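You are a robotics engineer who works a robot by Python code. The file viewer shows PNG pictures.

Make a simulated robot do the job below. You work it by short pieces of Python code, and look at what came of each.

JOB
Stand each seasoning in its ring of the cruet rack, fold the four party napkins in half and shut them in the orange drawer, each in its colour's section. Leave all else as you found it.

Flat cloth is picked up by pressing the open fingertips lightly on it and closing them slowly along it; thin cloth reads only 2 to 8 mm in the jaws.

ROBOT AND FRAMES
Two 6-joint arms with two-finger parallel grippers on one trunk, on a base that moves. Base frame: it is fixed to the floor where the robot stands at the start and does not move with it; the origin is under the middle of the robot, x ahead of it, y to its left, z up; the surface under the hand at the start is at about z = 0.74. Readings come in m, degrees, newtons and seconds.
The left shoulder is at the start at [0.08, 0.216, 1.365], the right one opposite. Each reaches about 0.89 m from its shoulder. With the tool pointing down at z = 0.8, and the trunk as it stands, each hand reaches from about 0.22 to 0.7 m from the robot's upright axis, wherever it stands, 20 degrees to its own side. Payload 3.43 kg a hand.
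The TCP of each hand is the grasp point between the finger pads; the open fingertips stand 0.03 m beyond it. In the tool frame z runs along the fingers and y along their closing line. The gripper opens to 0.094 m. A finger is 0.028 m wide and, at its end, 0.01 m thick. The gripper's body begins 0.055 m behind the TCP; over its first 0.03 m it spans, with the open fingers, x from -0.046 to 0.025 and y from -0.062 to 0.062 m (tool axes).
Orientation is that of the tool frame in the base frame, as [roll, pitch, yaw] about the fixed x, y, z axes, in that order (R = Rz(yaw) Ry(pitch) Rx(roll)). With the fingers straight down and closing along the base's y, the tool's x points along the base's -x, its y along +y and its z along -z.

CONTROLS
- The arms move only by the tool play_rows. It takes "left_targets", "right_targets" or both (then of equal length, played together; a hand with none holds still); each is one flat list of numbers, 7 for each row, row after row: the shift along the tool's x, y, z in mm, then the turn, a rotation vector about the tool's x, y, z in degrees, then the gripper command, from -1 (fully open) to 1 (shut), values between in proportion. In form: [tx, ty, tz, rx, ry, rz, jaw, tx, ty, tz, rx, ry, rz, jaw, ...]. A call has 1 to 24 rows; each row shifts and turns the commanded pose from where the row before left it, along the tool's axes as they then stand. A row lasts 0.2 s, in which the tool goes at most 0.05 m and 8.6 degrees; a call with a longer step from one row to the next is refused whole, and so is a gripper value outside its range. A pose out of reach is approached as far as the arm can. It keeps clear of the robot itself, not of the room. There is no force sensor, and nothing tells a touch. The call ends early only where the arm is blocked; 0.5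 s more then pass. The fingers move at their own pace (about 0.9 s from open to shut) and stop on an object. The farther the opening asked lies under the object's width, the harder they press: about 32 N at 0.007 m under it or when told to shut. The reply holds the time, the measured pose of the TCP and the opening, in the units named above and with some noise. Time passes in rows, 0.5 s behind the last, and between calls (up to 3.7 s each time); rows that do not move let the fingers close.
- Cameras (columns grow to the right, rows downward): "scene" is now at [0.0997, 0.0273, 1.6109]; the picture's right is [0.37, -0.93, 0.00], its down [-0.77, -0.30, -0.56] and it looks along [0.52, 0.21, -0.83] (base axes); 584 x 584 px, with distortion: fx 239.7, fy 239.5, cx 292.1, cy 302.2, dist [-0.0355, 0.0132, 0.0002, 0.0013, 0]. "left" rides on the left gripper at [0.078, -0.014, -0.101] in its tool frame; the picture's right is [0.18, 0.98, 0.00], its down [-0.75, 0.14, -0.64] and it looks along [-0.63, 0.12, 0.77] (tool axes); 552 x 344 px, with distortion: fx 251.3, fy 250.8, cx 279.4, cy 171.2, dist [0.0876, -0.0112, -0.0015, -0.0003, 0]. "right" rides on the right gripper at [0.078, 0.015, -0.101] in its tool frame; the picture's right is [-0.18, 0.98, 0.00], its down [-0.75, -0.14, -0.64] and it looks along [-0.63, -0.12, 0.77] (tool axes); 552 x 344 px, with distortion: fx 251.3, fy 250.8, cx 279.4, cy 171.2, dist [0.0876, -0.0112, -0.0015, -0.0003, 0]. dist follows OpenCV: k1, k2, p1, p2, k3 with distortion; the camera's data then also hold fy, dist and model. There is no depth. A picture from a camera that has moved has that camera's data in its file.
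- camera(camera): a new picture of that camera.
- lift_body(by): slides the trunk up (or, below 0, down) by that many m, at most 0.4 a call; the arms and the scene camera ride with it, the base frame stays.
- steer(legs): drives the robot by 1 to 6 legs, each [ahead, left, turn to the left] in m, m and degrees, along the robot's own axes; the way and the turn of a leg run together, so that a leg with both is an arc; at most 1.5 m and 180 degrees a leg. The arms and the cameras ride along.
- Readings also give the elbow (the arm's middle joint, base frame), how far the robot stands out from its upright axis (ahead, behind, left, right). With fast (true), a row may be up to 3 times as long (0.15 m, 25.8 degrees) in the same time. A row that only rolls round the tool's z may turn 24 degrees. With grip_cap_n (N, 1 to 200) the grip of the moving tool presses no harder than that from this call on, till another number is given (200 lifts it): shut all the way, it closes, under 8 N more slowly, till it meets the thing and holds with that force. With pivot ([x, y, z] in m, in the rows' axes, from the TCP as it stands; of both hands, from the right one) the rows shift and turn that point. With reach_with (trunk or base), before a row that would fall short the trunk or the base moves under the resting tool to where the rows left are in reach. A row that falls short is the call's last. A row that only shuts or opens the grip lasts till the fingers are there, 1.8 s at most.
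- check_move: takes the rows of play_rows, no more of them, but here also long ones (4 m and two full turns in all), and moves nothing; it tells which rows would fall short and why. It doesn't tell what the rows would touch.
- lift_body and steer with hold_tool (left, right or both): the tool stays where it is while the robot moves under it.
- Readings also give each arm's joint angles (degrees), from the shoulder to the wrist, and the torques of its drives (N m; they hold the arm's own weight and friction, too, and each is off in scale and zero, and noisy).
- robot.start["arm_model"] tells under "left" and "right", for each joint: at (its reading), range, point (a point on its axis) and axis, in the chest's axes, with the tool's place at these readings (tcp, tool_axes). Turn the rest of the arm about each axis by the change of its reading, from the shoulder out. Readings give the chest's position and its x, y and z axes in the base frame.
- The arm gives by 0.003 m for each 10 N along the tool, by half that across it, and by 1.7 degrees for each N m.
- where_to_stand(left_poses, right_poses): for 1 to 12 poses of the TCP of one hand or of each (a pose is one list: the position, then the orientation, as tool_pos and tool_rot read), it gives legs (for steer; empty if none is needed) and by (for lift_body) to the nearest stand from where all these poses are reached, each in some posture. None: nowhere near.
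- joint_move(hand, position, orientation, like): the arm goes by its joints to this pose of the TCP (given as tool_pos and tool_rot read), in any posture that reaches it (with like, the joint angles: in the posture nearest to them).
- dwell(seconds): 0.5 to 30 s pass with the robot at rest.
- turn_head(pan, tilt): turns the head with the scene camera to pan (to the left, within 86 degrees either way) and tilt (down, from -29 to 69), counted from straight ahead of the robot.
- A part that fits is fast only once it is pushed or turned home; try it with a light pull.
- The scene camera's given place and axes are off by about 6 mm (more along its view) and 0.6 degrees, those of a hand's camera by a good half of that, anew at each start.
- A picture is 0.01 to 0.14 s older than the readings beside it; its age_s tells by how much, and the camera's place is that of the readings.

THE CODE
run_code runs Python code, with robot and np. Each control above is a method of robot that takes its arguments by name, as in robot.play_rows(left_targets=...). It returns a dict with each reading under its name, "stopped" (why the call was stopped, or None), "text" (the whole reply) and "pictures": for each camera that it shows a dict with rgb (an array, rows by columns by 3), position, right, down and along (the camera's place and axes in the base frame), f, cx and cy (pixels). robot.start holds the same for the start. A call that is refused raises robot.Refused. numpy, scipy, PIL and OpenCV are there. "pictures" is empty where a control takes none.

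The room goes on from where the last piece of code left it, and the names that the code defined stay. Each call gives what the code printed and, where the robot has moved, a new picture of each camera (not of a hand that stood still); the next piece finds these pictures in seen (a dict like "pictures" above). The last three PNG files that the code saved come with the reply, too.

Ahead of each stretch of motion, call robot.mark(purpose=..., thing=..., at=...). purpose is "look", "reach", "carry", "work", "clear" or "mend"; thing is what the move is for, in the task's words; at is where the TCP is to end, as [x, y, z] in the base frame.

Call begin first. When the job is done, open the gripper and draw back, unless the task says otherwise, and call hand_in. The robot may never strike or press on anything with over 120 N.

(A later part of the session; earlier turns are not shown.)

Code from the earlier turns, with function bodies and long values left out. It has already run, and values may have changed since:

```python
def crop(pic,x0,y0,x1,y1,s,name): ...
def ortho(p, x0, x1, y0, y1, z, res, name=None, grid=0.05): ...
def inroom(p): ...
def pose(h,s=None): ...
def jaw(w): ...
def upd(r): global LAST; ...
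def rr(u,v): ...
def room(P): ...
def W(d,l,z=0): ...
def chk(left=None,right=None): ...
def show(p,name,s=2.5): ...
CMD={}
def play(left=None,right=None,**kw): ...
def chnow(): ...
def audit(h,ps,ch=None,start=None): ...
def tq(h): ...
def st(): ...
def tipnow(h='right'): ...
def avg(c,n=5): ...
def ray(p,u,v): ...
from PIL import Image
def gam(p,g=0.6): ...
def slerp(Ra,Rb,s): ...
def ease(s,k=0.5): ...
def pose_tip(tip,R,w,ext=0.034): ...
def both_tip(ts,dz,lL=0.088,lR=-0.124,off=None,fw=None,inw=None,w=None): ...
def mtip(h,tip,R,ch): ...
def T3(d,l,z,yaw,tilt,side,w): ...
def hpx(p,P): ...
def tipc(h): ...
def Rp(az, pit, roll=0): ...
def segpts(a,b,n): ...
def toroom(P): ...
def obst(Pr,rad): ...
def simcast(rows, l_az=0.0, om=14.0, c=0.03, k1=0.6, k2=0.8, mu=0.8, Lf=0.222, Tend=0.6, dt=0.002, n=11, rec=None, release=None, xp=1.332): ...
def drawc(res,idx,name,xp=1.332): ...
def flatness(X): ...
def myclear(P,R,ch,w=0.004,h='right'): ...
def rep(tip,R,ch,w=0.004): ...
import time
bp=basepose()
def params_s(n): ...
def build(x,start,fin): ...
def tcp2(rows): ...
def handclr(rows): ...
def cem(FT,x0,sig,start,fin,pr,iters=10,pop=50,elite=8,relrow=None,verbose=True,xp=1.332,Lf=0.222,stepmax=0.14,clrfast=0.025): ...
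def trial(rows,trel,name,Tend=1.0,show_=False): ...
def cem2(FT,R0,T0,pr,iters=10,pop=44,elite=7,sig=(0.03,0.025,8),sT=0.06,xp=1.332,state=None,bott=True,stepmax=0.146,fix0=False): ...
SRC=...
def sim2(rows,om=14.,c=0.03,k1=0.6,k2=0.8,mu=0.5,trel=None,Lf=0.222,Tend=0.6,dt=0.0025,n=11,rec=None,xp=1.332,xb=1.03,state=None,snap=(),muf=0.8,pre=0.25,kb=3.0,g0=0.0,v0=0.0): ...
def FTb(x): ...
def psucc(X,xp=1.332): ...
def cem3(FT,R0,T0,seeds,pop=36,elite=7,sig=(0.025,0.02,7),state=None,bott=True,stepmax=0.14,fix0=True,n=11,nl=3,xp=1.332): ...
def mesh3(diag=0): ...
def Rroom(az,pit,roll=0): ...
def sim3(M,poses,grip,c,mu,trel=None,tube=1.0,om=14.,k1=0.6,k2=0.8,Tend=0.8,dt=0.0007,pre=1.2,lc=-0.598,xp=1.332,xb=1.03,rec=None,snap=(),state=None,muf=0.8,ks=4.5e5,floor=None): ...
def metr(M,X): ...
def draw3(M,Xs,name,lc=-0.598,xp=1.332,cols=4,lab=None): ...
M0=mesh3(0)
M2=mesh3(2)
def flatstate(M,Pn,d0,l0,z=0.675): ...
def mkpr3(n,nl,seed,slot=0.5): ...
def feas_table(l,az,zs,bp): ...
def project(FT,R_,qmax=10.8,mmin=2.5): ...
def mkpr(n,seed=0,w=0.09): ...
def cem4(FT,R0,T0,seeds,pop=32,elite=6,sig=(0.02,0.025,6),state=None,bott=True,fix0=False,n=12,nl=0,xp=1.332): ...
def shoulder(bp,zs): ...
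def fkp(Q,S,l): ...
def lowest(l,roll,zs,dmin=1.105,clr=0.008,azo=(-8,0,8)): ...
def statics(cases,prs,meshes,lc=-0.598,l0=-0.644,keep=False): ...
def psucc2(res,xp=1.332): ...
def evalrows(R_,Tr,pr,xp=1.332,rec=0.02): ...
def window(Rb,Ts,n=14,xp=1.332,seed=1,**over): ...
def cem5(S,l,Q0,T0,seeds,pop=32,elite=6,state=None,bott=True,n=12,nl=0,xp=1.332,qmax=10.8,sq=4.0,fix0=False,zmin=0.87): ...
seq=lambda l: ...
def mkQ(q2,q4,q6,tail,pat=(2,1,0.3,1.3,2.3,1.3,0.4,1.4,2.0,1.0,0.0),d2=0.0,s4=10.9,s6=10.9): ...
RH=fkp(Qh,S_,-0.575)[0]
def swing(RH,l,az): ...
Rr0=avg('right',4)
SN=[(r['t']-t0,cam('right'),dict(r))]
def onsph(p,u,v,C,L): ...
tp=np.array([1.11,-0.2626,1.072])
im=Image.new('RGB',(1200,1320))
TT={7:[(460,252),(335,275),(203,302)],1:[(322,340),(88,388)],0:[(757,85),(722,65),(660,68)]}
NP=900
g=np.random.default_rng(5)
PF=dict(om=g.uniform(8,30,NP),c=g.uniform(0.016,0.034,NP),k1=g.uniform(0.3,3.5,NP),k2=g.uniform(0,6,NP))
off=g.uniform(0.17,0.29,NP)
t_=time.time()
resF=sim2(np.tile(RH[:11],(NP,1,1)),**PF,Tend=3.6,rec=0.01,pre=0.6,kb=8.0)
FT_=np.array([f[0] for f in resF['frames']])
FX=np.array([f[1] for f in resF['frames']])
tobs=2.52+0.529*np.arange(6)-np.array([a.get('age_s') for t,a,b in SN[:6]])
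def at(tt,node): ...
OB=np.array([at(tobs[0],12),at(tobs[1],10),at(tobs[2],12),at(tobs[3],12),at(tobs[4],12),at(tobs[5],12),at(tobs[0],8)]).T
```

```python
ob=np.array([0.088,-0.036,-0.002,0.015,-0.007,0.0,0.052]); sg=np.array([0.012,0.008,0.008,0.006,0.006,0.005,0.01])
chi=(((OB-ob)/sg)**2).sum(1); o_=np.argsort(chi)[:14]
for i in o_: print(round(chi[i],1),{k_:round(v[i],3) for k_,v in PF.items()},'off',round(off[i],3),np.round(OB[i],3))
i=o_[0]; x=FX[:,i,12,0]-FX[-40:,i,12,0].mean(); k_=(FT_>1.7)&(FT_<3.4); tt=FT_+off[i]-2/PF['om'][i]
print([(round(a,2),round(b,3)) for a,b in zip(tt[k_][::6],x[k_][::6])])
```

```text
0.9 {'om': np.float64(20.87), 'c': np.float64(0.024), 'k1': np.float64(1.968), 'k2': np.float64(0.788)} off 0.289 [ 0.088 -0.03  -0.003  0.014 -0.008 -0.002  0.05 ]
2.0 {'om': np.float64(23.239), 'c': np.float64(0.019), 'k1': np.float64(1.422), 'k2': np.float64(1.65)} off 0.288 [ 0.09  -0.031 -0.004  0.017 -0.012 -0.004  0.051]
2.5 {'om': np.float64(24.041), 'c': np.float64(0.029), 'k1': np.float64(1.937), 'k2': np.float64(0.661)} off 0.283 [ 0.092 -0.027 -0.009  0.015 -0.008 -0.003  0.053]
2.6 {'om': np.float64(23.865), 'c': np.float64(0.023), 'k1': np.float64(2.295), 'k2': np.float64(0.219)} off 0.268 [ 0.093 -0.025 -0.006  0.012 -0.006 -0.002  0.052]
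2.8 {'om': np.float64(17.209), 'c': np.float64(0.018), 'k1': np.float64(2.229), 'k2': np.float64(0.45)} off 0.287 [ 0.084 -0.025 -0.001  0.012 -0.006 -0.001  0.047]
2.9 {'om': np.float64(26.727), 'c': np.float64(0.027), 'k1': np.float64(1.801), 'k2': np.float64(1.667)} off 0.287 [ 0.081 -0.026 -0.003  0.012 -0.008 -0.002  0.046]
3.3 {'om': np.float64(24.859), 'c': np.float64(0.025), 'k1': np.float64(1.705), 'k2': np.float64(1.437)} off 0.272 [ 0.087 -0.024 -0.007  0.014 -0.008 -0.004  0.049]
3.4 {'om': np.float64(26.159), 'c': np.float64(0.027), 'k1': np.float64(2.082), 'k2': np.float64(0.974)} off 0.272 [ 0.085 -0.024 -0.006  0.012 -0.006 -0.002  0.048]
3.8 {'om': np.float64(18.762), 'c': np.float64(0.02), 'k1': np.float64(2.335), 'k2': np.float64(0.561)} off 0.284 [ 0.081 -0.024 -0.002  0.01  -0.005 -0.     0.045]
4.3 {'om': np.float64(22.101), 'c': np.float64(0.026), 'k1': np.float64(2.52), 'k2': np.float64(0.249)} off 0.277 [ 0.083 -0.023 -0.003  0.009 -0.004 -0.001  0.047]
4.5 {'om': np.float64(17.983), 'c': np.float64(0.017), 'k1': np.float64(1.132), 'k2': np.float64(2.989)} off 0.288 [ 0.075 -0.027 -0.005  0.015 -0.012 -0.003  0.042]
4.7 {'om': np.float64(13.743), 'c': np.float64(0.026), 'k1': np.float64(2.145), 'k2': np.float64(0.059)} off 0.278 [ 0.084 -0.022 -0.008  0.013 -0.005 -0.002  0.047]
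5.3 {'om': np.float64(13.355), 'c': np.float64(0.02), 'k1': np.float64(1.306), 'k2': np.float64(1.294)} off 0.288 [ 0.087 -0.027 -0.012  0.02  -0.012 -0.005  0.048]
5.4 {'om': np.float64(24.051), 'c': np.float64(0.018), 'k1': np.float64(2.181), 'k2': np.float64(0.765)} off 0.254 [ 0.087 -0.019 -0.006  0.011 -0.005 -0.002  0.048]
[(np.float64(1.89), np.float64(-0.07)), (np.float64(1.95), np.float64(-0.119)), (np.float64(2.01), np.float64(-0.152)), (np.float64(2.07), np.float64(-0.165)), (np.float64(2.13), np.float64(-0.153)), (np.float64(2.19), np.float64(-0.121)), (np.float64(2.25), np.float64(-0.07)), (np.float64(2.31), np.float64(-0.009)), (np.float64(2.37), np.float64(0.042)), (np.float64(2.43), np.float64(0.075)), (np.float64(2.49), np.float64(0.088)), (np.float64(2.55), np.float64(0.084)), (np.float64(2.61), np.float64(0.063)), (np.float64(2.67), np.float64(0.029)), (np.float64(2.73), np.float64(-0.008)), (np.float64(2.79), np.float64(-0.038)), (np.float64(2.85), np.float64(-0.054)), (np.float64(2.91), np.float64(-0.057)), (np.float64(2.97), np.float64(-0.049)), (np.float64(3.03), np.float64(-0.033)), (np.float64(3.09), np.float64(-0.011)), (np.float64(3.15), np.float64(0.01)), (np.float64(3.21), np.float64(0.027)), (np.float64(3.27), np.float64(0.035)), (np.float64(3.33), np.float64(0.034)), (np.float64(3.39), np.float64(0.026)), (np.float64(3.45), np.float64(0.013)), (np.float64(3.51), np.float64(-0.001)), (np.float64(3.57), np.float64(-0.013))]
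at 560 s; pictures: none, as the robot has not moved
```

```python
def mkpr(n,seed=0,w=0.09):
    g=np.random.default_rng(seed); L=lambda a,b:g.permutation(np.linspace(a,b,n)); k1=L(1.4,2.3)
    return dict(om=L(16,25),c=L(0.017,0.029),k1=k1,k2=np.maximum(1.7-1.5*(k1-1.4),0.2),mu=L(0.25,0.9),dl=np.linspace(-w,w,n),g0=np.where(np.arange(n)%2==0,1.0,0.003),muf=L(0.3,1.0),v0=L(-0.02,0.02))
window(RH,np.arange(1.88,2.3,0.04),n=14,g0=np.ones(14)); window(RH,np.arange(1.88,2.3,0.04),n=14,g0=np.zeros(14)+0.003)
for zs,args,kw in [(1.04,(78,53,-60,[(0,0,8),(-6,0,0)]),dict(d2=0)),(1.04,(80,53,-62,[(0,0,8),(-6,0,0)]),dict(d2=4)),(1.04,(80,53,-62,[(4,0,8),(-6,0,0)]),dict(d2=-4)),(1.124,(74,53,-62,[(0,0,8),(-6,0,0)]),dict(d2=4)),(1.35,(56,52,-50,[(3,0,8),(-6,0,0)]),dict(d2=-8)),(1.35,(56,52,-50,[(3,0,8),(-6,0,0)]),dict(d2=-4))]:
    Q=mkQ(*args,pat=(2,1,0,1,2,1,0,1,2,1,0),s4=11.2,s6=11.2,**kw); R_=fkp(Q,shoulder(bp,zs),-0.565)[0]; print(zs,np.round(R_[-5:],3).tolist()); window(R_,np.arange(1.92,2.3,0.04),n=12,g0=np.ones(12))
```

```text
1.88:0.14 1.92:0.13 1.96:0.22 2.00:0.61 2.04:0.99 2.08:1.00 2.12:0.99 2.16:0.96 2.20:0.83 2.24:0.50 2.28:0.39
1.88:0.55 1.92:0.57 1.96:0.60 2.00:0.62 2.04:0.73 2.08:0.76 2.12:0.93 2.16:0.87 2.20:0.70 2.24:0.51 2.28:0.37
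1.04 [[1.016, 1.192, 18.994], [1.074, 1.153, 18.994], [1.121, 1.105, 18.994], [1.13, 1.137, 10.994], [1.137, 1.047, 16.994]]
1.92:0.14 1.96:0.18 2.00:0.76 2.04:1.00 2.08:0.97 2.12:0.99 2.16:1.00 2.20:1.00 2.24:0.97 2.28:0.67
1.04 [[0.968, 1.314, 10.994], [1.052, 1.229, 14.994], [1.114, 1.127, 18.994], [1.124, 1.159, 10.994], [1.133, 1.069, 16.994]]
1.92:0.19 1.96:0.16 2.00:0.90 2.04:0.82 2.08:0.29 2.12:0.33 2.16:0.55 2.20:0.71 2.24:0.99 2.28:0.98
1.04 [[1.026, 1.104, 26.994], [1.074, 1.117, 22.994], [1.114, 1.127, 18.994], [1.112, 1.218, 6.994], [1.128, 1.129, 12.994]]
1.92:0.15 1.96:0.47 2.00:1.00 2.04:0.99 2.08:0.99 2.12:1.00 2.16:1.00 2.20:1.00 2.24:0.83 2.28:0.48
1.124 [[0.998, 1.321, 16.994], [1.071, 1.229, 20.994], [1.12, 1.122, 24.994], [1.133, 1.153, 16.994], [1.131, 1.063, 22.994]]
1.92:0.14 1.96:0.20 2.00:0.86 2.04:0.97 2.08:0.54 2.12:0.68 2.16:0.84 2.20:0.97 2.24:1.00 2.28:0.98
1.35 [[0.971, 1.019, 47.994], [1.045, 1.065, 39.994], [1.104, 1.117, 31.994], [1.133, 1.19, 20.994], [1.108, 1.102, 26.994]]
1.92:0.19 1.96:0.54 2.00:0.96 2.04:0.41 2.08:0.42 2.12:0.48 2.16:0.93 2.20:0.99 2.24:0.99 2.28:0.82
1.35 [[1.019, 1.123, 39.994], [1.066, 1.12, 35.994], [1.104, 1.117, 31.994], [1.133, 1.19, 20.994], [1.108, 1.102, 26.994]]
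1.92:0.16 1.96:0.31 2.00:0.87 2.04:1.00 2.08:0.99 2.12:0.94 2.16:0.90 2.20:0.87 2.24:0.83 2.28:0.50
at 560 s; pictures: none, as the robot has not moved
```

```python
code=cem5.__code__; cem5.__code__=code.replace(co_consts=tuple({1.08:1.14}.get(x,x) if isinstance(x,float) else x for x in code.co_consts))
def mkpr3(n,nl,seed,slot=0.6):
    p=mkpr(n+nl,seed); g=np.random.default_rng(seed+100)
    p['dl']=np.linspace(-0.135,0.135,n); p['g0']=np.where(g.permutation(np.linspace(0,1,n))<slot,0.003,1.0); w=np.interp(np.abs(p['dl']),[0.06,0.135],[1,0.4]); p['wt']=w/w.sum(); return p
S6=shoulder(bp,1.06)
Q0=mkQ(76,53,-60,[(0,0,6),(-3,0,0)],pat=(2,1.2,0.2,0.8,1.8,1.2,0.2,1.2,2.2,1.3,0.3,0.0),s4=11.1,s6=11.1,d2=-1.5)
R_=fkp(Q0,S6,-0.575)[0]; print(np.round(R_,3).tolist()); window(R_,np.arange(2.0,2.45,0.04),n=12,g0=np.ones(12))
t_=time.time(); s6,Q6,R6=cem5(S6,-0.575,Q0,2.21,range(12),sq=2.0,qmax=11.1); print(time.time()-t_)
```

```text
[[1.023, 1.145, 23.994], [1.065, 1.128, 22.794], [1.109, 1.101, 21.294], [1.084, 1.118, 22.194], [1.034, 1.141, 23.694], [1.065, 1.128, 22.794], [1.109, 1.101, 21.294], [1.065, 1.128, 22.794], [1.011, 1.148, 24.294], [1.06, 1.13, 22.944], [1.105, 1.104, 21.444], [1.117, 1.095, 20.994], [1.126, 1.119, 14.994], [1.128, 1.074, 17.994]]
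2.00:0.31 2.04:0.90 2.08:1.00 2.12:1.00 2.16:1.00 2.20:0.84 2.24:0.26 2.28:0.15 2.32:0.14 2.36:0.17 2.40:0.20 2.44:0.15
0.36/0.45 0.49/0.55 0.41/0.47 0.63/0.69 0.51/0.56 0.55/0.56 0.50/0.60 0.64/0.67 0.55/0.66 0.59/0.59 0.56/0.66 0.68/0.77 
[[72.2, 74.7, -84.9], [76.7, 63.6, -77.4], [79.0, 52.8, -67.3], [79.8, 58.9, -72.0], [78.3, 70.0, -82.2], [80.3, 66.5, -75.4], [80.3, 56.3, -64.3], [79.7, 66.0, -73.4], [77.2, 75.7, -83.7], [79.1, 67.4, -73.6], [74.0, 56.3, -62.5], [74.9, 51.9, -58.6], [72.1, 50.5, -57.2], [73.3, 50.5, -55.0]]
[[1.019, 1.121, 27.964], [1.06, 1.127, 27.064], [1.101, 1.11, 25.555], [1.077, 1.154, 23.305], [1.028, 1.179, 23.823], [1.047, 1.207, 18.54], [1.096, 1.17, 17.64], [1.054, 1.203, 17.62], [1.008, 1.198, 20.853], [1.05, 1.204, 17.05], [1.108, 1.086, 22.091], [1.122, 1.075, 21.754], [1.125, 1.026, 24.57], [1.13, 1.053, 21.191]]
72.5112829208374
at 560 s; pictures: none, as the robot has not moved
```

```python
t_=time.time(); s6,Q6,R6=cem5(S6,-0.575,Q0,2.21,range(12,26),state=s6,qmax=11.1); print(time.time()-t_)
window(R6,np.arange(2.0,2.45,0.04),n=16,g0=np.ones(16)); window(R6,np.arange(2.0,2.45,0.04),n=16,g0=np.zeros(16)+0.003)
p_=mkpr3(6,0,7); sc,res=evalrows(R6[None],np.array([2.21]),p_); res['frames']=[f for f in res['frames'] if f[0]>1.9][::2]; drawc(res,range(6),'c.png'); print(sc,p_['g0'])
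```

```text
0.71/0.78 0.66/0.66 0.56/0.66 0.74/0.79 0.67/0.70 0.73/0.77 0.69/0.72 0.72/0.83 0.75/0.80 0.78/0.80 0.80/0.81 0.78/0.83 0.75/0.81 0.81/0.86 
[[72.9, 71.8, -87.4], [77.6, 61.4, -80.5], [79.9, 50.9, -70.8], [80.1, 58.9, -76.2], [78.5, 70.0, -86.4], [80.4, 65.9, -80.6], [78.6, 54.8, -69.5], [77.8, 65.1, -77.7], [75.2, 74.7, -88.7], [78.4, 68.3, -77.6], [72.7, 57.2, -66.5], [74.0, 53.7, -62.6], [68.1, 52.0, -67.2], [65.7, 51.4, -68.6]]
[[1.02, 1.101, 32.628], [1.056, 1.112, 31.453], [1.095, 1.096, 29.986], [1.068, 1.143, 27.156], [1.019, 1.165, 27.929], [1.039, 1.184, 24.251], [1.093, 1.113, 26.044], [1.053, 1.152, 24.826], [1.006, 1.147, 28.725], [1.043, 1.184, 20.926], [1.099, 1.059, 26.545], [1.111, 1.062, 24.899], [1.094, 0.945, 37.08], [1.083, 0.901, 41.449]]
82.53161311149597
2.00:0.15 2.04:0.40 2.08:1.00 2.12:1.00 2.16:0.99 2.20:1.00 2.24:0.92 2.28:0.59 2.32:0.37 2.36:0.30 2.40:0.25 2.44:0.25
2.00:0.90 2.04:0.85 2.08:0.92 2.12:0.99 2.16:0.94 2.20:0.93 2.24:0.85 2.28:0.63 2.32:0.50 2.36:0.37 2.40:0.22 2.44:0.21
[[0.99865093 0.9981016  0.99643808 1.         0.60169035 0.25      ]] [1.    0.003 1.    0.003 0.003 1.   ]
at 560 s; pictures: c.png
```

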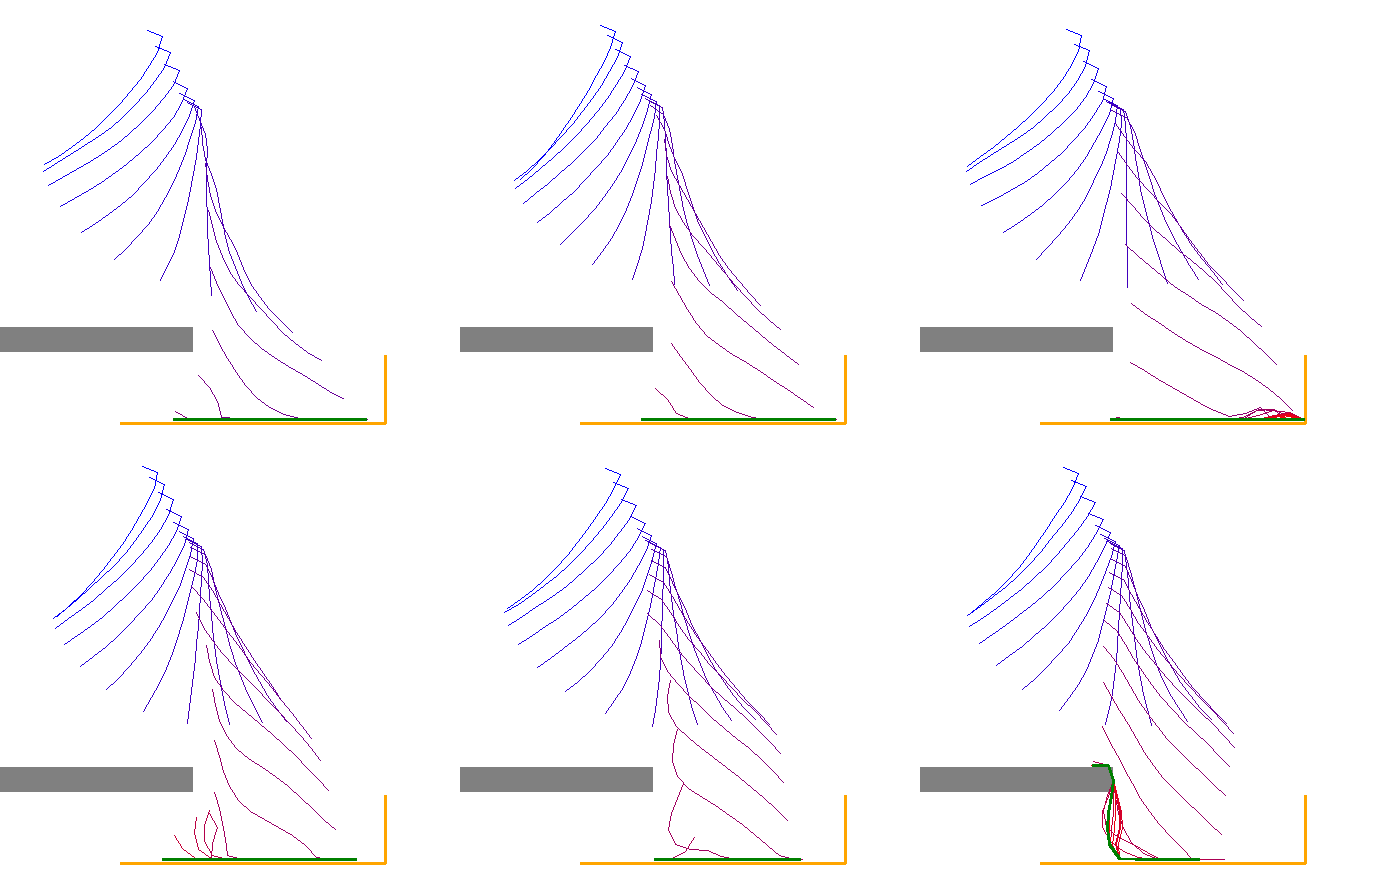

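```python
a_=SRC.index("                gap=(np.minimum"); b_=SRC.index("            if Xn[...,1].min()<0.8:")
new='''                gap=np.minimum(np.maximum(t-trel,0)*0.052,gmax)+g0; ins&=held|(((Xn[:,0]-y[:,:2])*zt).sum(1)<0)&(g0<0.5); on=ins&~held
                rel=Xn[:,:2]-y[:,None,:2]; sa=(rel*zt[:,None]).sum(2); sn=(rel*yn[:,None]).sum(2); f=np.clip(-sa[:,0]/np.maximum(sa[:,1]-sa[:,0],1e-5),0,1)
                wv=np.stack([1-f,f],1); ww=wv*w0[:2]; ww/=(ww*wv).sum(1,keepdims=True); sg_=Xn[:,1]-Xn[:,0]; sg_/=np.sqrt((sg_*sg_).sum(1,keepdims=True)); ns=np.stack([-sg_[:,1],sg_[:,0]],1)
                e_=y[:,:2]-gap[:,None]*yn; pn=np.where(on&(f<1),np.maximum(((e_-Xn[:,0])*ns).sum(1),0),np.where(on,np.maximum(-gap-sn[:,1],0),0)); ns=np.where((f<1)[:,None],ns,yn); ts_=np.stack([ns[:,1],-ns[:,0]],1)
                dv=((Xn[:,:2]-X[:,:2])*wv[...,None]).sum(1)-dt*yd[:,:2]; da=np.clip((dv*ts_).sum(1),-muf*pn,muf*pn); Xn[:,:2]+=ww[...,None]*(pn[:,None]*ns-da[:,None]*ts_)[:,None]
                s0=((Xn[:,0]-y[:,:2])*yn).sum(1); pu=np.where(on,np.maximum(s0-gap,0),0); da=np.clip(((Xn[:,0]-X[:,0]-dt*yd[:,:2])*zt).sum(1),-muf*pu,muf*pu); Xn[:,0]-=pu[:,None]*yn+da[:,None]*zt
'''
SRC2=(SRC[:a_]+new+SRC[b_:]).replace("v0=0.0):","v0=0.0,gmax=0.011):").replace("snaps={};","snaps={}; ins=np.ones(Pn,bool);"); exec(SRC2)
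for mf in (0.4,0.8,1.3):
    print(mf); window(R6,np.arange(1.84,2.34,0.04),n=12,g0=np.zeros(12),muf=np.full(12,mf))
p_=mkpr(6,3); p_['dl']=np.array([-0.12,-0.12,-0.12,0.15,0.15,0.15]); p_['g0']=np.zeros(6); p_['muf']=np.array([0.4,0.8,1.3]*2); sc,res=evalrows(R6[None],np.array([2.0]),p_); print(res['free']-2/p_['om'],sc); res['frames']=[f for f in res['frames'] if f[0]>1.9][::2]; drawc(res,range(6),'c.png')
```

```text
0.4
1.84:0.23 1.88:0.27 1.92:0.24 1.96:0.22 2.00:0.31 2.04:0.52 2.08:0.85 2.12:0.96 2.16:0.99 2.20:0.98 2.24:0.96 2.28:0.84 2.32:0.55
0.8
1.84:0.27 1.88:0.17 1.92:0.30 1.96:0.47 2.00:0.87 2.04:0.97 2.08:0.99 2.12:1.00 2.16:1.00 2.20:0.98 2.24:0.96 2.28:0.84 2.32:0.55
1.3
1.84:0.24 1.88:0.20 1.92:0.46 1.96:0.84 2.00:0.97 2.04:0.98 2.08:1.00 2.12:0.99 2.16:1.00 2.20:0.98 2.24:0.96 2.28:0.83 2.32:0.54
[1.99154206 2.21       2.0425     2.21545918 2.22264045 2.2462931 ] [[0.25       1.         0.15848985 1.         1.         1.        ]]
at 560 s; pictures: c.png
```

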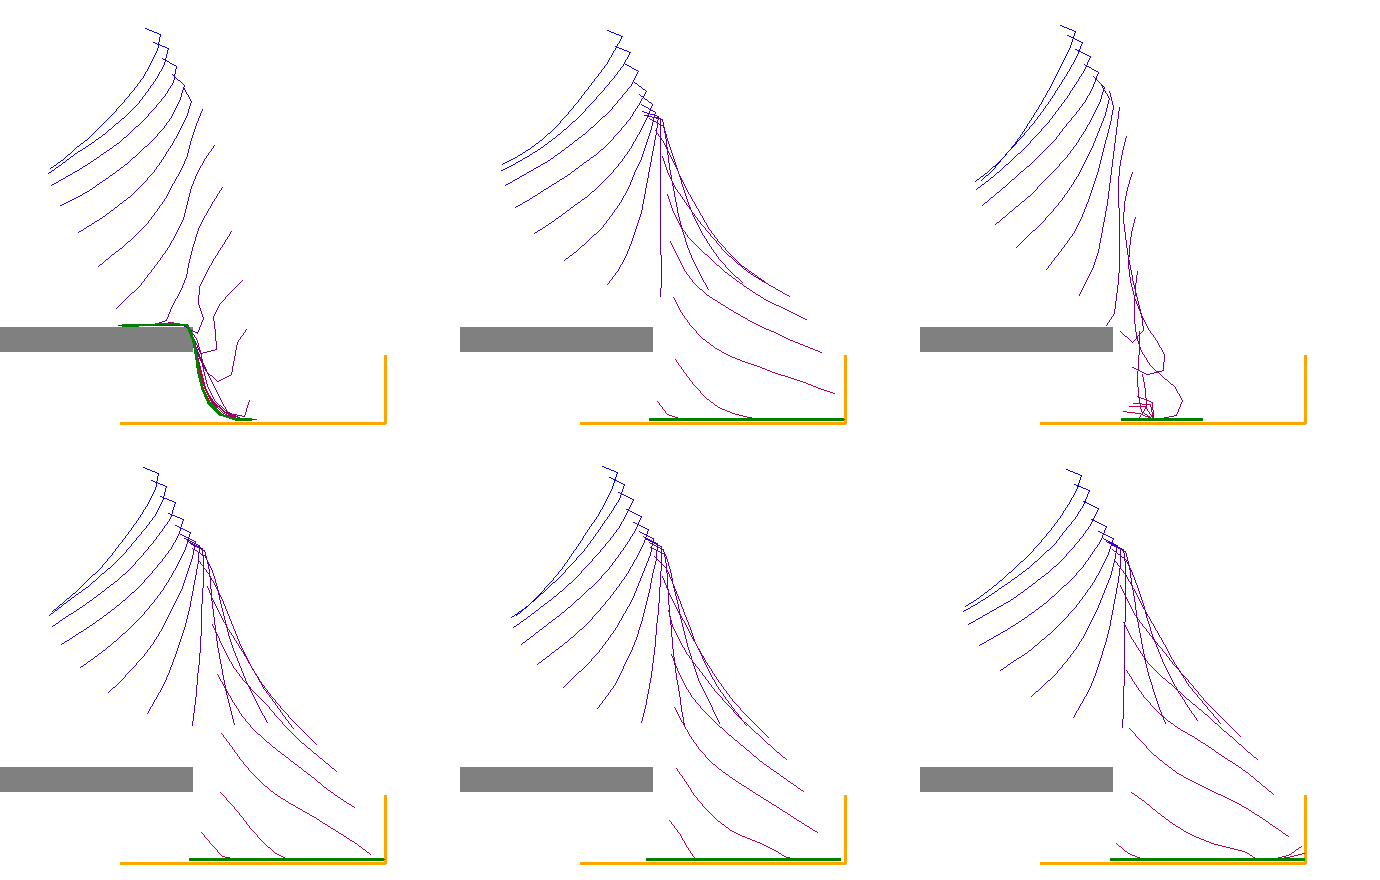

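```python
RT=np.array([[1.02,1.105,32],[1.056,1.112,31],[1.095,1.098,30],[1.066,1.14,27.2],[1.019,1.163,27.5],[1.04,1.182,24.3],[1.092,1.115,26],[1.052,1.15,24.8],[1.007,1.148,28],[1.044,1.183,21.5],[1.099,1.06,26.5],[1.111,1.062,25],[1.098,0.96,34],[1.085,1.0,39],[1.075,1.04,42]])
def throwps(l,az,sd,RT=RT,dd=0.0,k=12,w=0.028):
    ps=[pose_tip((d+dd,l+(d-1.11)*np.tan(np.radians(sd)),z),Rp(az,pt),0,0.03) for d,z,pt in RT]
    if k: ps[k]=(ps[k][0],ps[k][1],float(jaw(w)))
    return ps
sw=throwps(-0.27,-36,-8); qs=audit('right',sw,start=sw[0]); print(np.round(np.diff(qs,axis=0),1)); print(np.round(qs[:,5]))
for mf in (0.5,1.2): window(RT,np.arange(1.96,2.4,0.04),n=12,g0=np.zeros(12),muf=np.full(12,mf))
P3=np.array([[d,-0.598,z,-8,pt,0] for d,z,pt in RT]); Ts=np.repeat([2.1,2.16,2.22,2.28],2); cs=np.tile([0.018,0.024],4)
for nm,M in (('M0',M0),('M2',M2)):
    o=sim3(M,np.tile(P3,(8,1,1)),(0.025,0.05,0),cs,0.5,trel=Ts+0.1,om=20,k1=1.9,k2=0.9,Tend=0.5,snap=(2.55,)); print(np.round(metr(M,o['X'])[:,[0,3,4,5,6]].T,2))
draw3(M,[o['snaps'][2.55][:,p] for p in (1,3,5,7)]+[o['X'][:,p] for p in range(8)],'c.png')
```

```text
right 15 rows; step 0.133 m 9.0 deg; margin (10.1, 'q6', 8) end q [  40.   58.    0.   86.  -25. -100.  -70.]
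[[  0.4   3.2   0.   -8.4   0.7   5.5   2.5]
 [  0.4   1.4   0.   -8.9   0.4   7.6   3.6]
 [ -0.8   0.9   0.    7.1  -1.7  -4.4  -3.8]
 [ -0.8  -0.1   0.    9.5  -1.5  -8.4  -4.9]
 [ -0.    2.1   0.   -4.3  -0.4   5.    1.1]
 [  1.1  -3.5   0.   -9.9   1.9   9.9   6.9]
 [ -0.8   0.3   0.    9.   -1.2  -6.8  -4.6]
 [ -0.4  -1.4   0.    8.7  -0.4  -9.3  -3.8]
 [ -0.1   3.4   0.   -7.1  -1.    9.5   1.9]
 [  1.5  -7.8   0.  -10.8   2.7  11.2   9.5]
 [  0.    0.8   0.   -2.7  -0.7   3.    1.1]
 [  0.9  -7.1   0.   -0.4   3.9  -1.4   2.8]
 [  0.6   5.4   0.    1.    2.5 -10.1  -3.4]
 [  0.4   5.3   0.   -0.3   1.1  -7.3  -2.3]]
[-104.  -99.  -91.  -95. -104.  -99.  -89.  -96. -105.  -95.  -84.  -81.
  -83.  -93. -100.]
1.96:0.36 2.00:0.41 2.04:0.71 2.08:0.92 2.12:0.96 2.16:0.96 2.20:0.96 2.24:0.87 2.28:0.63 2.32:0.35 2.36:0.23
1.96:0.79 2.00:0.95 2.04:0.97 2.08:1.00 2.12:0.99 2.16:0.98 2.20:0.96 2.24:0.87 2.28:0.63 2.32:0.35 2.36:0.20
[[ 1.    0.95  1.    0.99  1.    0.99  0.9   0.75]
 [ 0.01  0.05  0.    0.02  0.01  0.02  0.02  0.  ]
 [ 1.05  1.06  1.05  1.04  1.04  1.04  1.04  1.06]
 [ 1.32  1.33  1.31  1.31  1.31  1.31  1.29  1.26]
 [-0.6  -0.61 -0.6  -0.61 -0.6  -0.62 -0.6  -0.62]]
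[[ 0.73  0.98  0.98  0.98  0.64  1.    0.66  0.84]
 [ 0.02  0.04  0.02  0.04  0.02  0.01  0.    0.  ]
 [ 1.1   1.05  1.06  1.04  1.07  1.05  1.03  1.06]
 [ 1.32  1.32  1.33  1.31  1.28  1.31  1.26  1.28]
 [-0.61 -0.6  -0.61 -0.61 -0.62 -0.61 -0.6  -0.61]]
at 560 s; pictures: c.png
```

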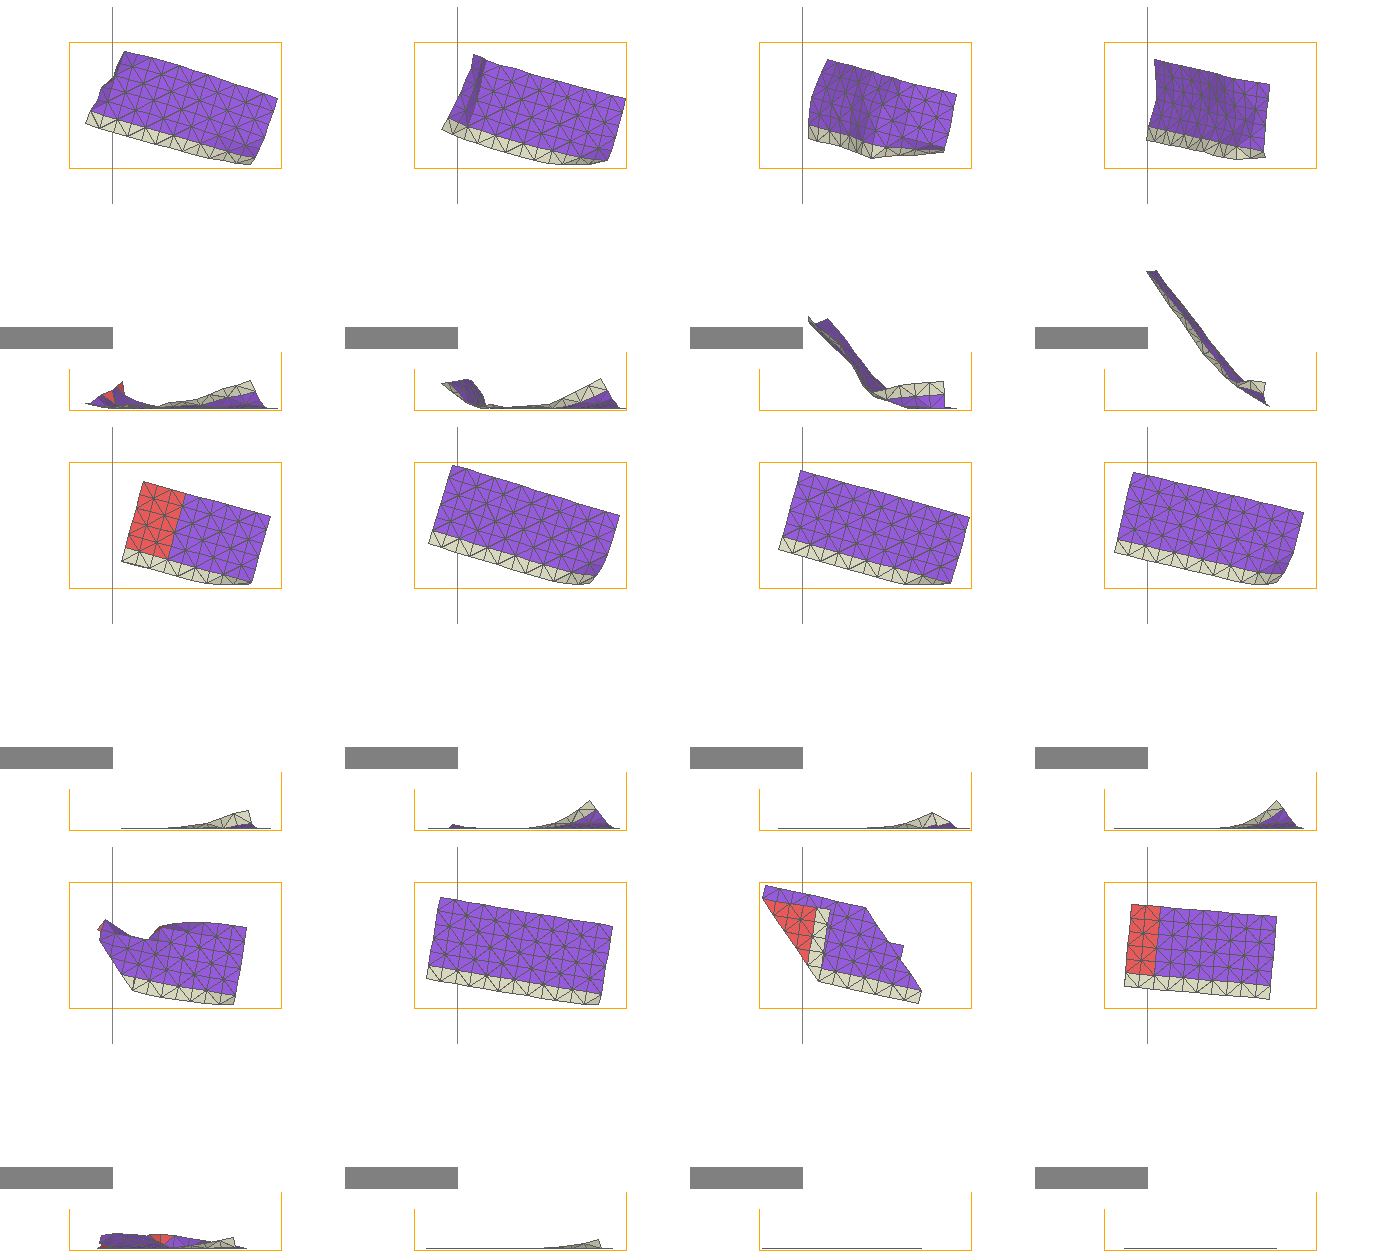

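```python
RT=np.array([[1.02,1.105,32],[1.056,1.112,31],[1.095,1.098,30],[1.066,1.14,27.2],[1.019,1.163,27.5],[1.04,1.182,24.3],[1.092,1.115,26],[1.052,1.15,24.8],[1.007,1.148,28],[1.044,1.183,21.5],[1.0985,1.06,27],[1.111,1.062,25],[1.095,0.947,36],[1.086,0.925,40],[1.082,0.98,42],[1.078,1.035,42]])
sw=throwps(-0.26,-38,-8,RT); qs=audit('right',sw,start=sw[0]); print(np.round(np.abs(np.diff(qs,axis=0)).max(1),1)); ch=chnow(); print([round(myclear(p,R,ch,0.03)[1],3) for p,R,j in sw[-5:]])
for mf in (0.5,1.2): window(RT,np.arange(1.96,2.4,0.04),n=12,g0=np.zeros(12),muf=np.full(12,mf))
CMD.clear(); p0,R0_=pose('right'); e_=[ease(s) for s in np.arange(1,7)/6]
ps=[(p0+(sw[0][0]-p0)*s,slerp(R0_,sw[0][1],s),1.0) for s in e_]; audit('right',ps)
robot.mark(purpose='carry',thing='purple napkin',at=[float(x) for x in ps[-1][0]])
r=play(right=ps); print(r['bad'],tipnow('right'),st()); r=upd(robot.dwell(seconds=2.0))
Rr0=avg('right',5); show(gam(Rr0,0.7),'r.png',2.5); print(chk(right=sw[1:]))
```

```text
right 16 rows; step 0.133 m 11.0 deg; margin (10.1, 'q6', 8) end q [  39.   58.    0.   84.  -27. -100.  -68.]
[ 8.5  9.   7.2  9.6  4.9 10.   9.   9.1  9.4 10.9  3.5  7.6  2.6  7.5
  5.7]
[np.float64(0.101), np.float64(0.06), np.float64(0.055), np.float64(0.087), np.float64(0.119)]
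1.96:0.35 2.00:0.40 2.04:0.68 2.08:0.92 2.12:0.96 2.16:0.98 2.20:0.98 2.24:0.91 2.28:0.78 2.32:0.42 2.36:0.27
1.96:0.78 2.00:0.97 2.04:1.00 2.08:1.00 2.12:0.99 2.16:0.98 2.20:0.98 2.24:0.92 2.28:0.78 2.32:0.42 2.36:0.24
right 6 rows; step 0.019 m 2.2 deg; margin (10.8, 'q6', 5) end q [  36.   55.    0.  102.  -34. -104.  -76.]
False [ 1.0195 -0.2467  1.1047] l z 0.8043 w 0.0397 tq [6.78 6.33 0.8 ] | r z 1.1205 w 0.0064 tq [22.66  3.53  1.23]
every row is in reach
at 564 s; pictures: scene, right, r.png
```

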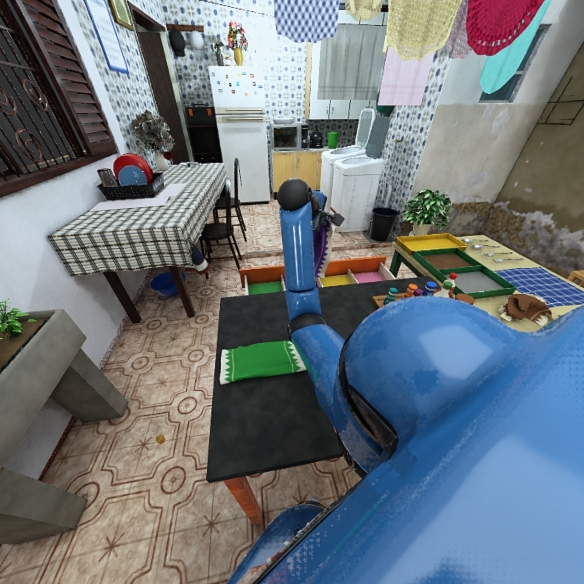

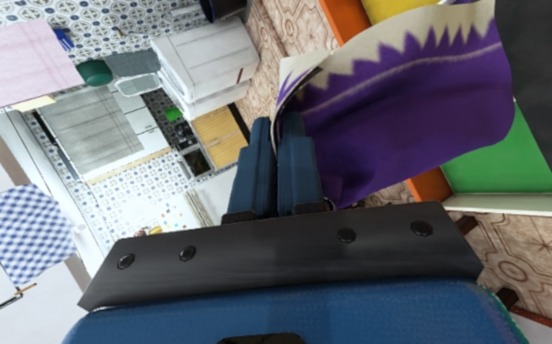

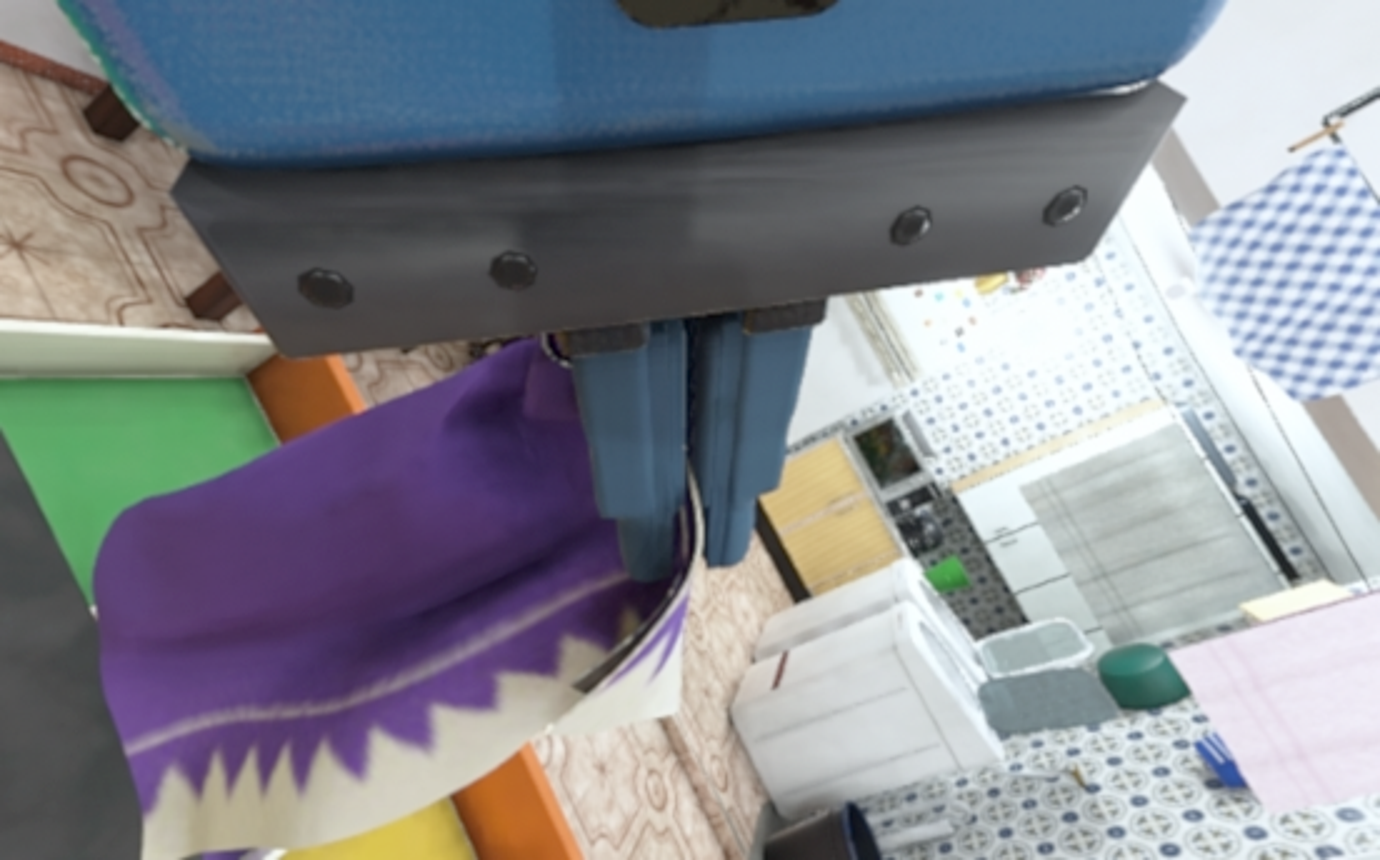

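```python
robot.mark(purpose='carry',thing='purple napkin',at=[float(x) for x in sw[11][0]])
t0=upd(robot.dwell(seconds=0.5))['t']
r=play(right=sw[1:],fast=True); print(r['bad'],round(r['t']-t0,2),tipnow('right'),st())
S=avg('scene',4); Rr=avg('right',6); show(gam(Rr,0.7),'r.png',2.5); crop(S,222,200,402,320,7,'s.png')
```

```text
False 4.1 [ 1.0777 -0.254   1.0345] l z 0.8042 w 0.0397 tq [6.96 6.05 0.76] | r z 1.0545 w 0.0088 tq [24.01  5.32  0.88]
at 568 s; pictures: scene, right, r.png, s.png
```

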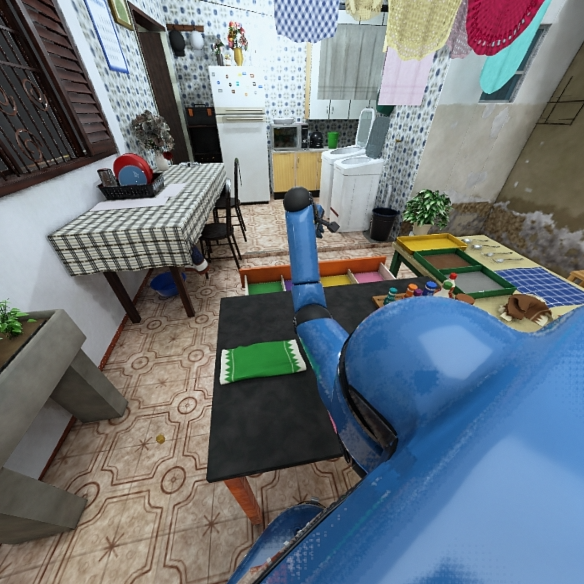

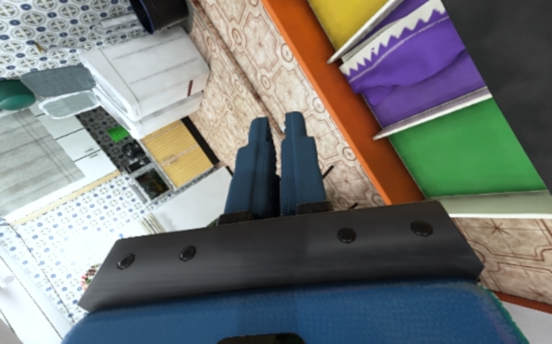

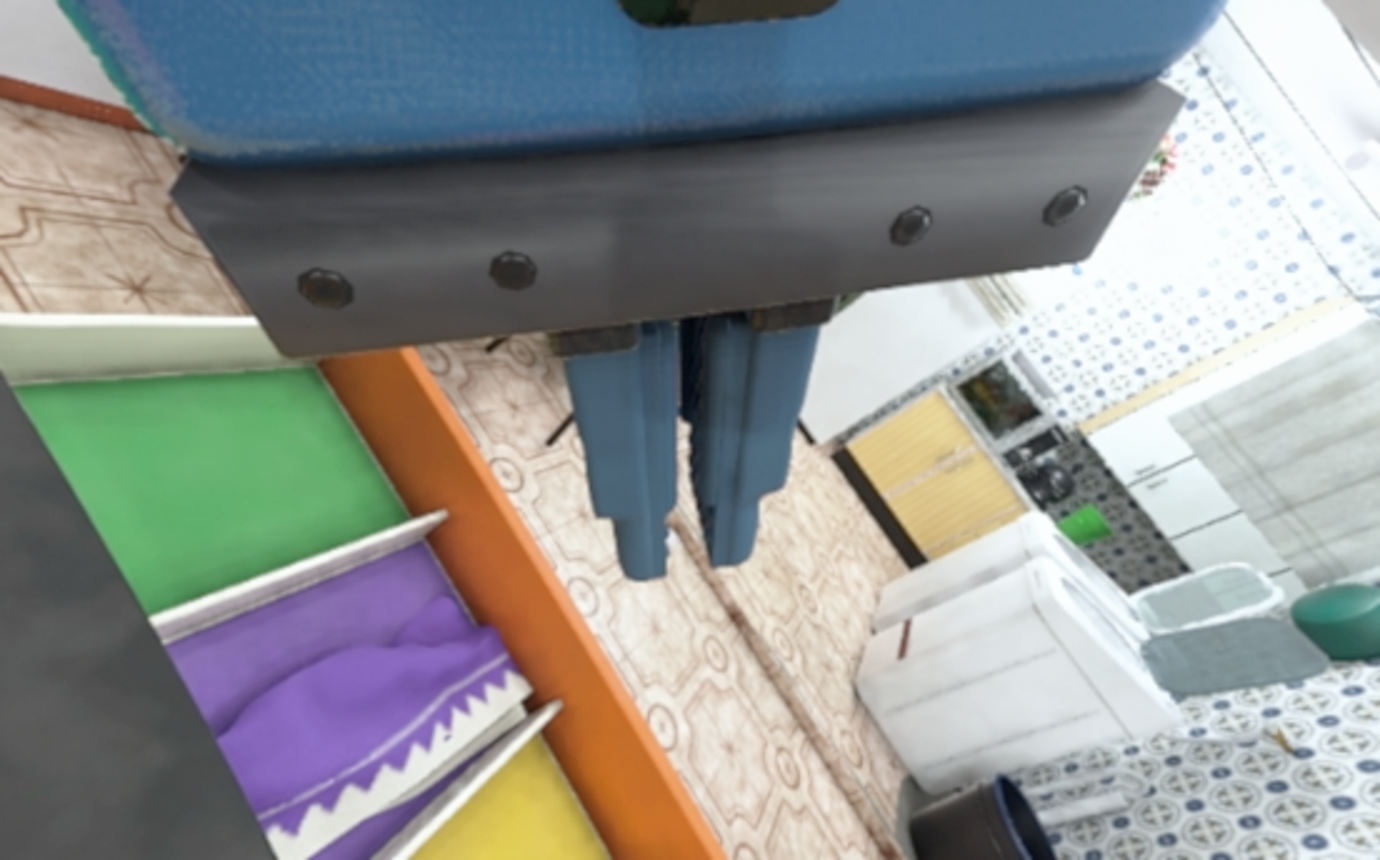

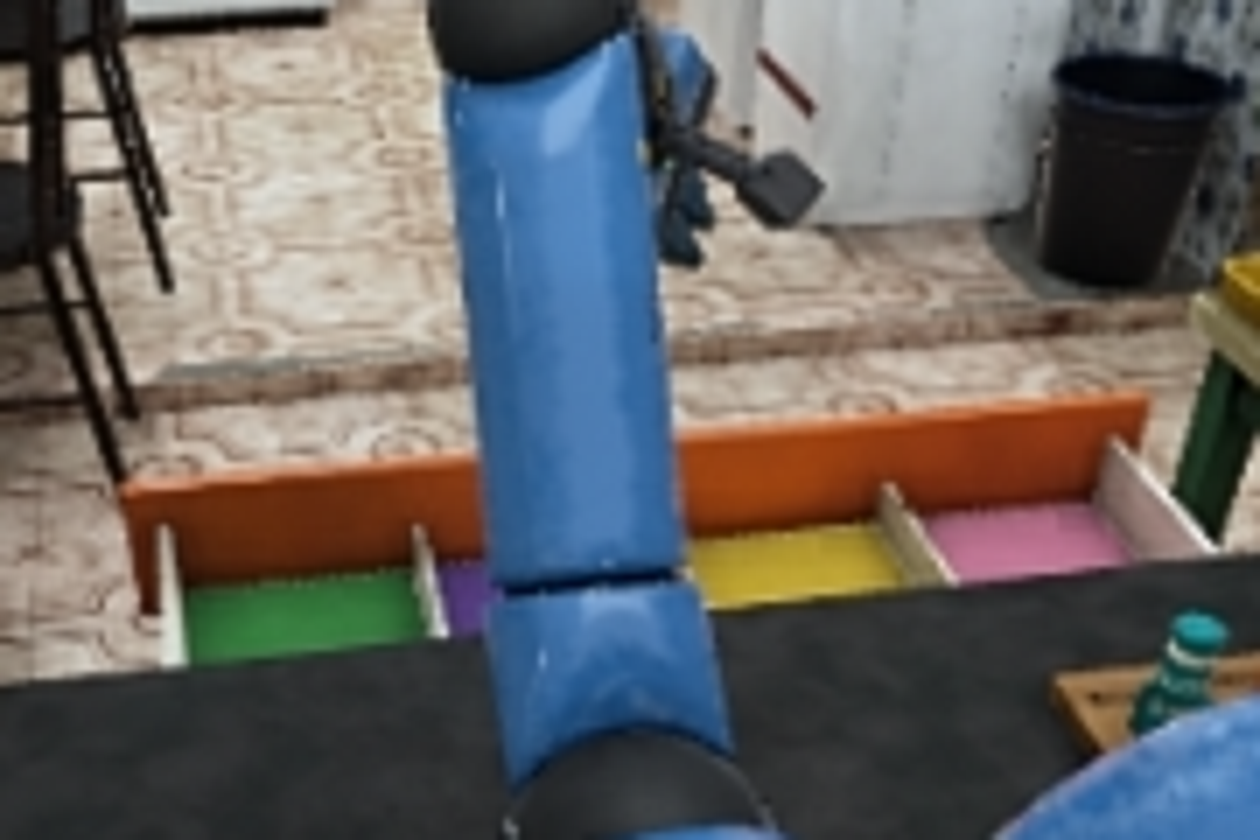

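```python
Rr=avg('right',10); PURP=Rr
o_=ortho(inroom(gam(Rr,0.7)),1.06,1.37,-0.40,-0.10,0.680,0.0003,'o.png',grid=0.05)
im=Image.fromarray(gam(Rr,0.7)['rgb']).rotate(180).crop((50,200,240,344)).resize((1330,1008),Image.BICUBIC); im.save('r.png'); print(room(Rr['position']))
```

```text
[ 0.9429 -0.2505  1.1128]
at 568 s; pictures: o.png, r.png
```

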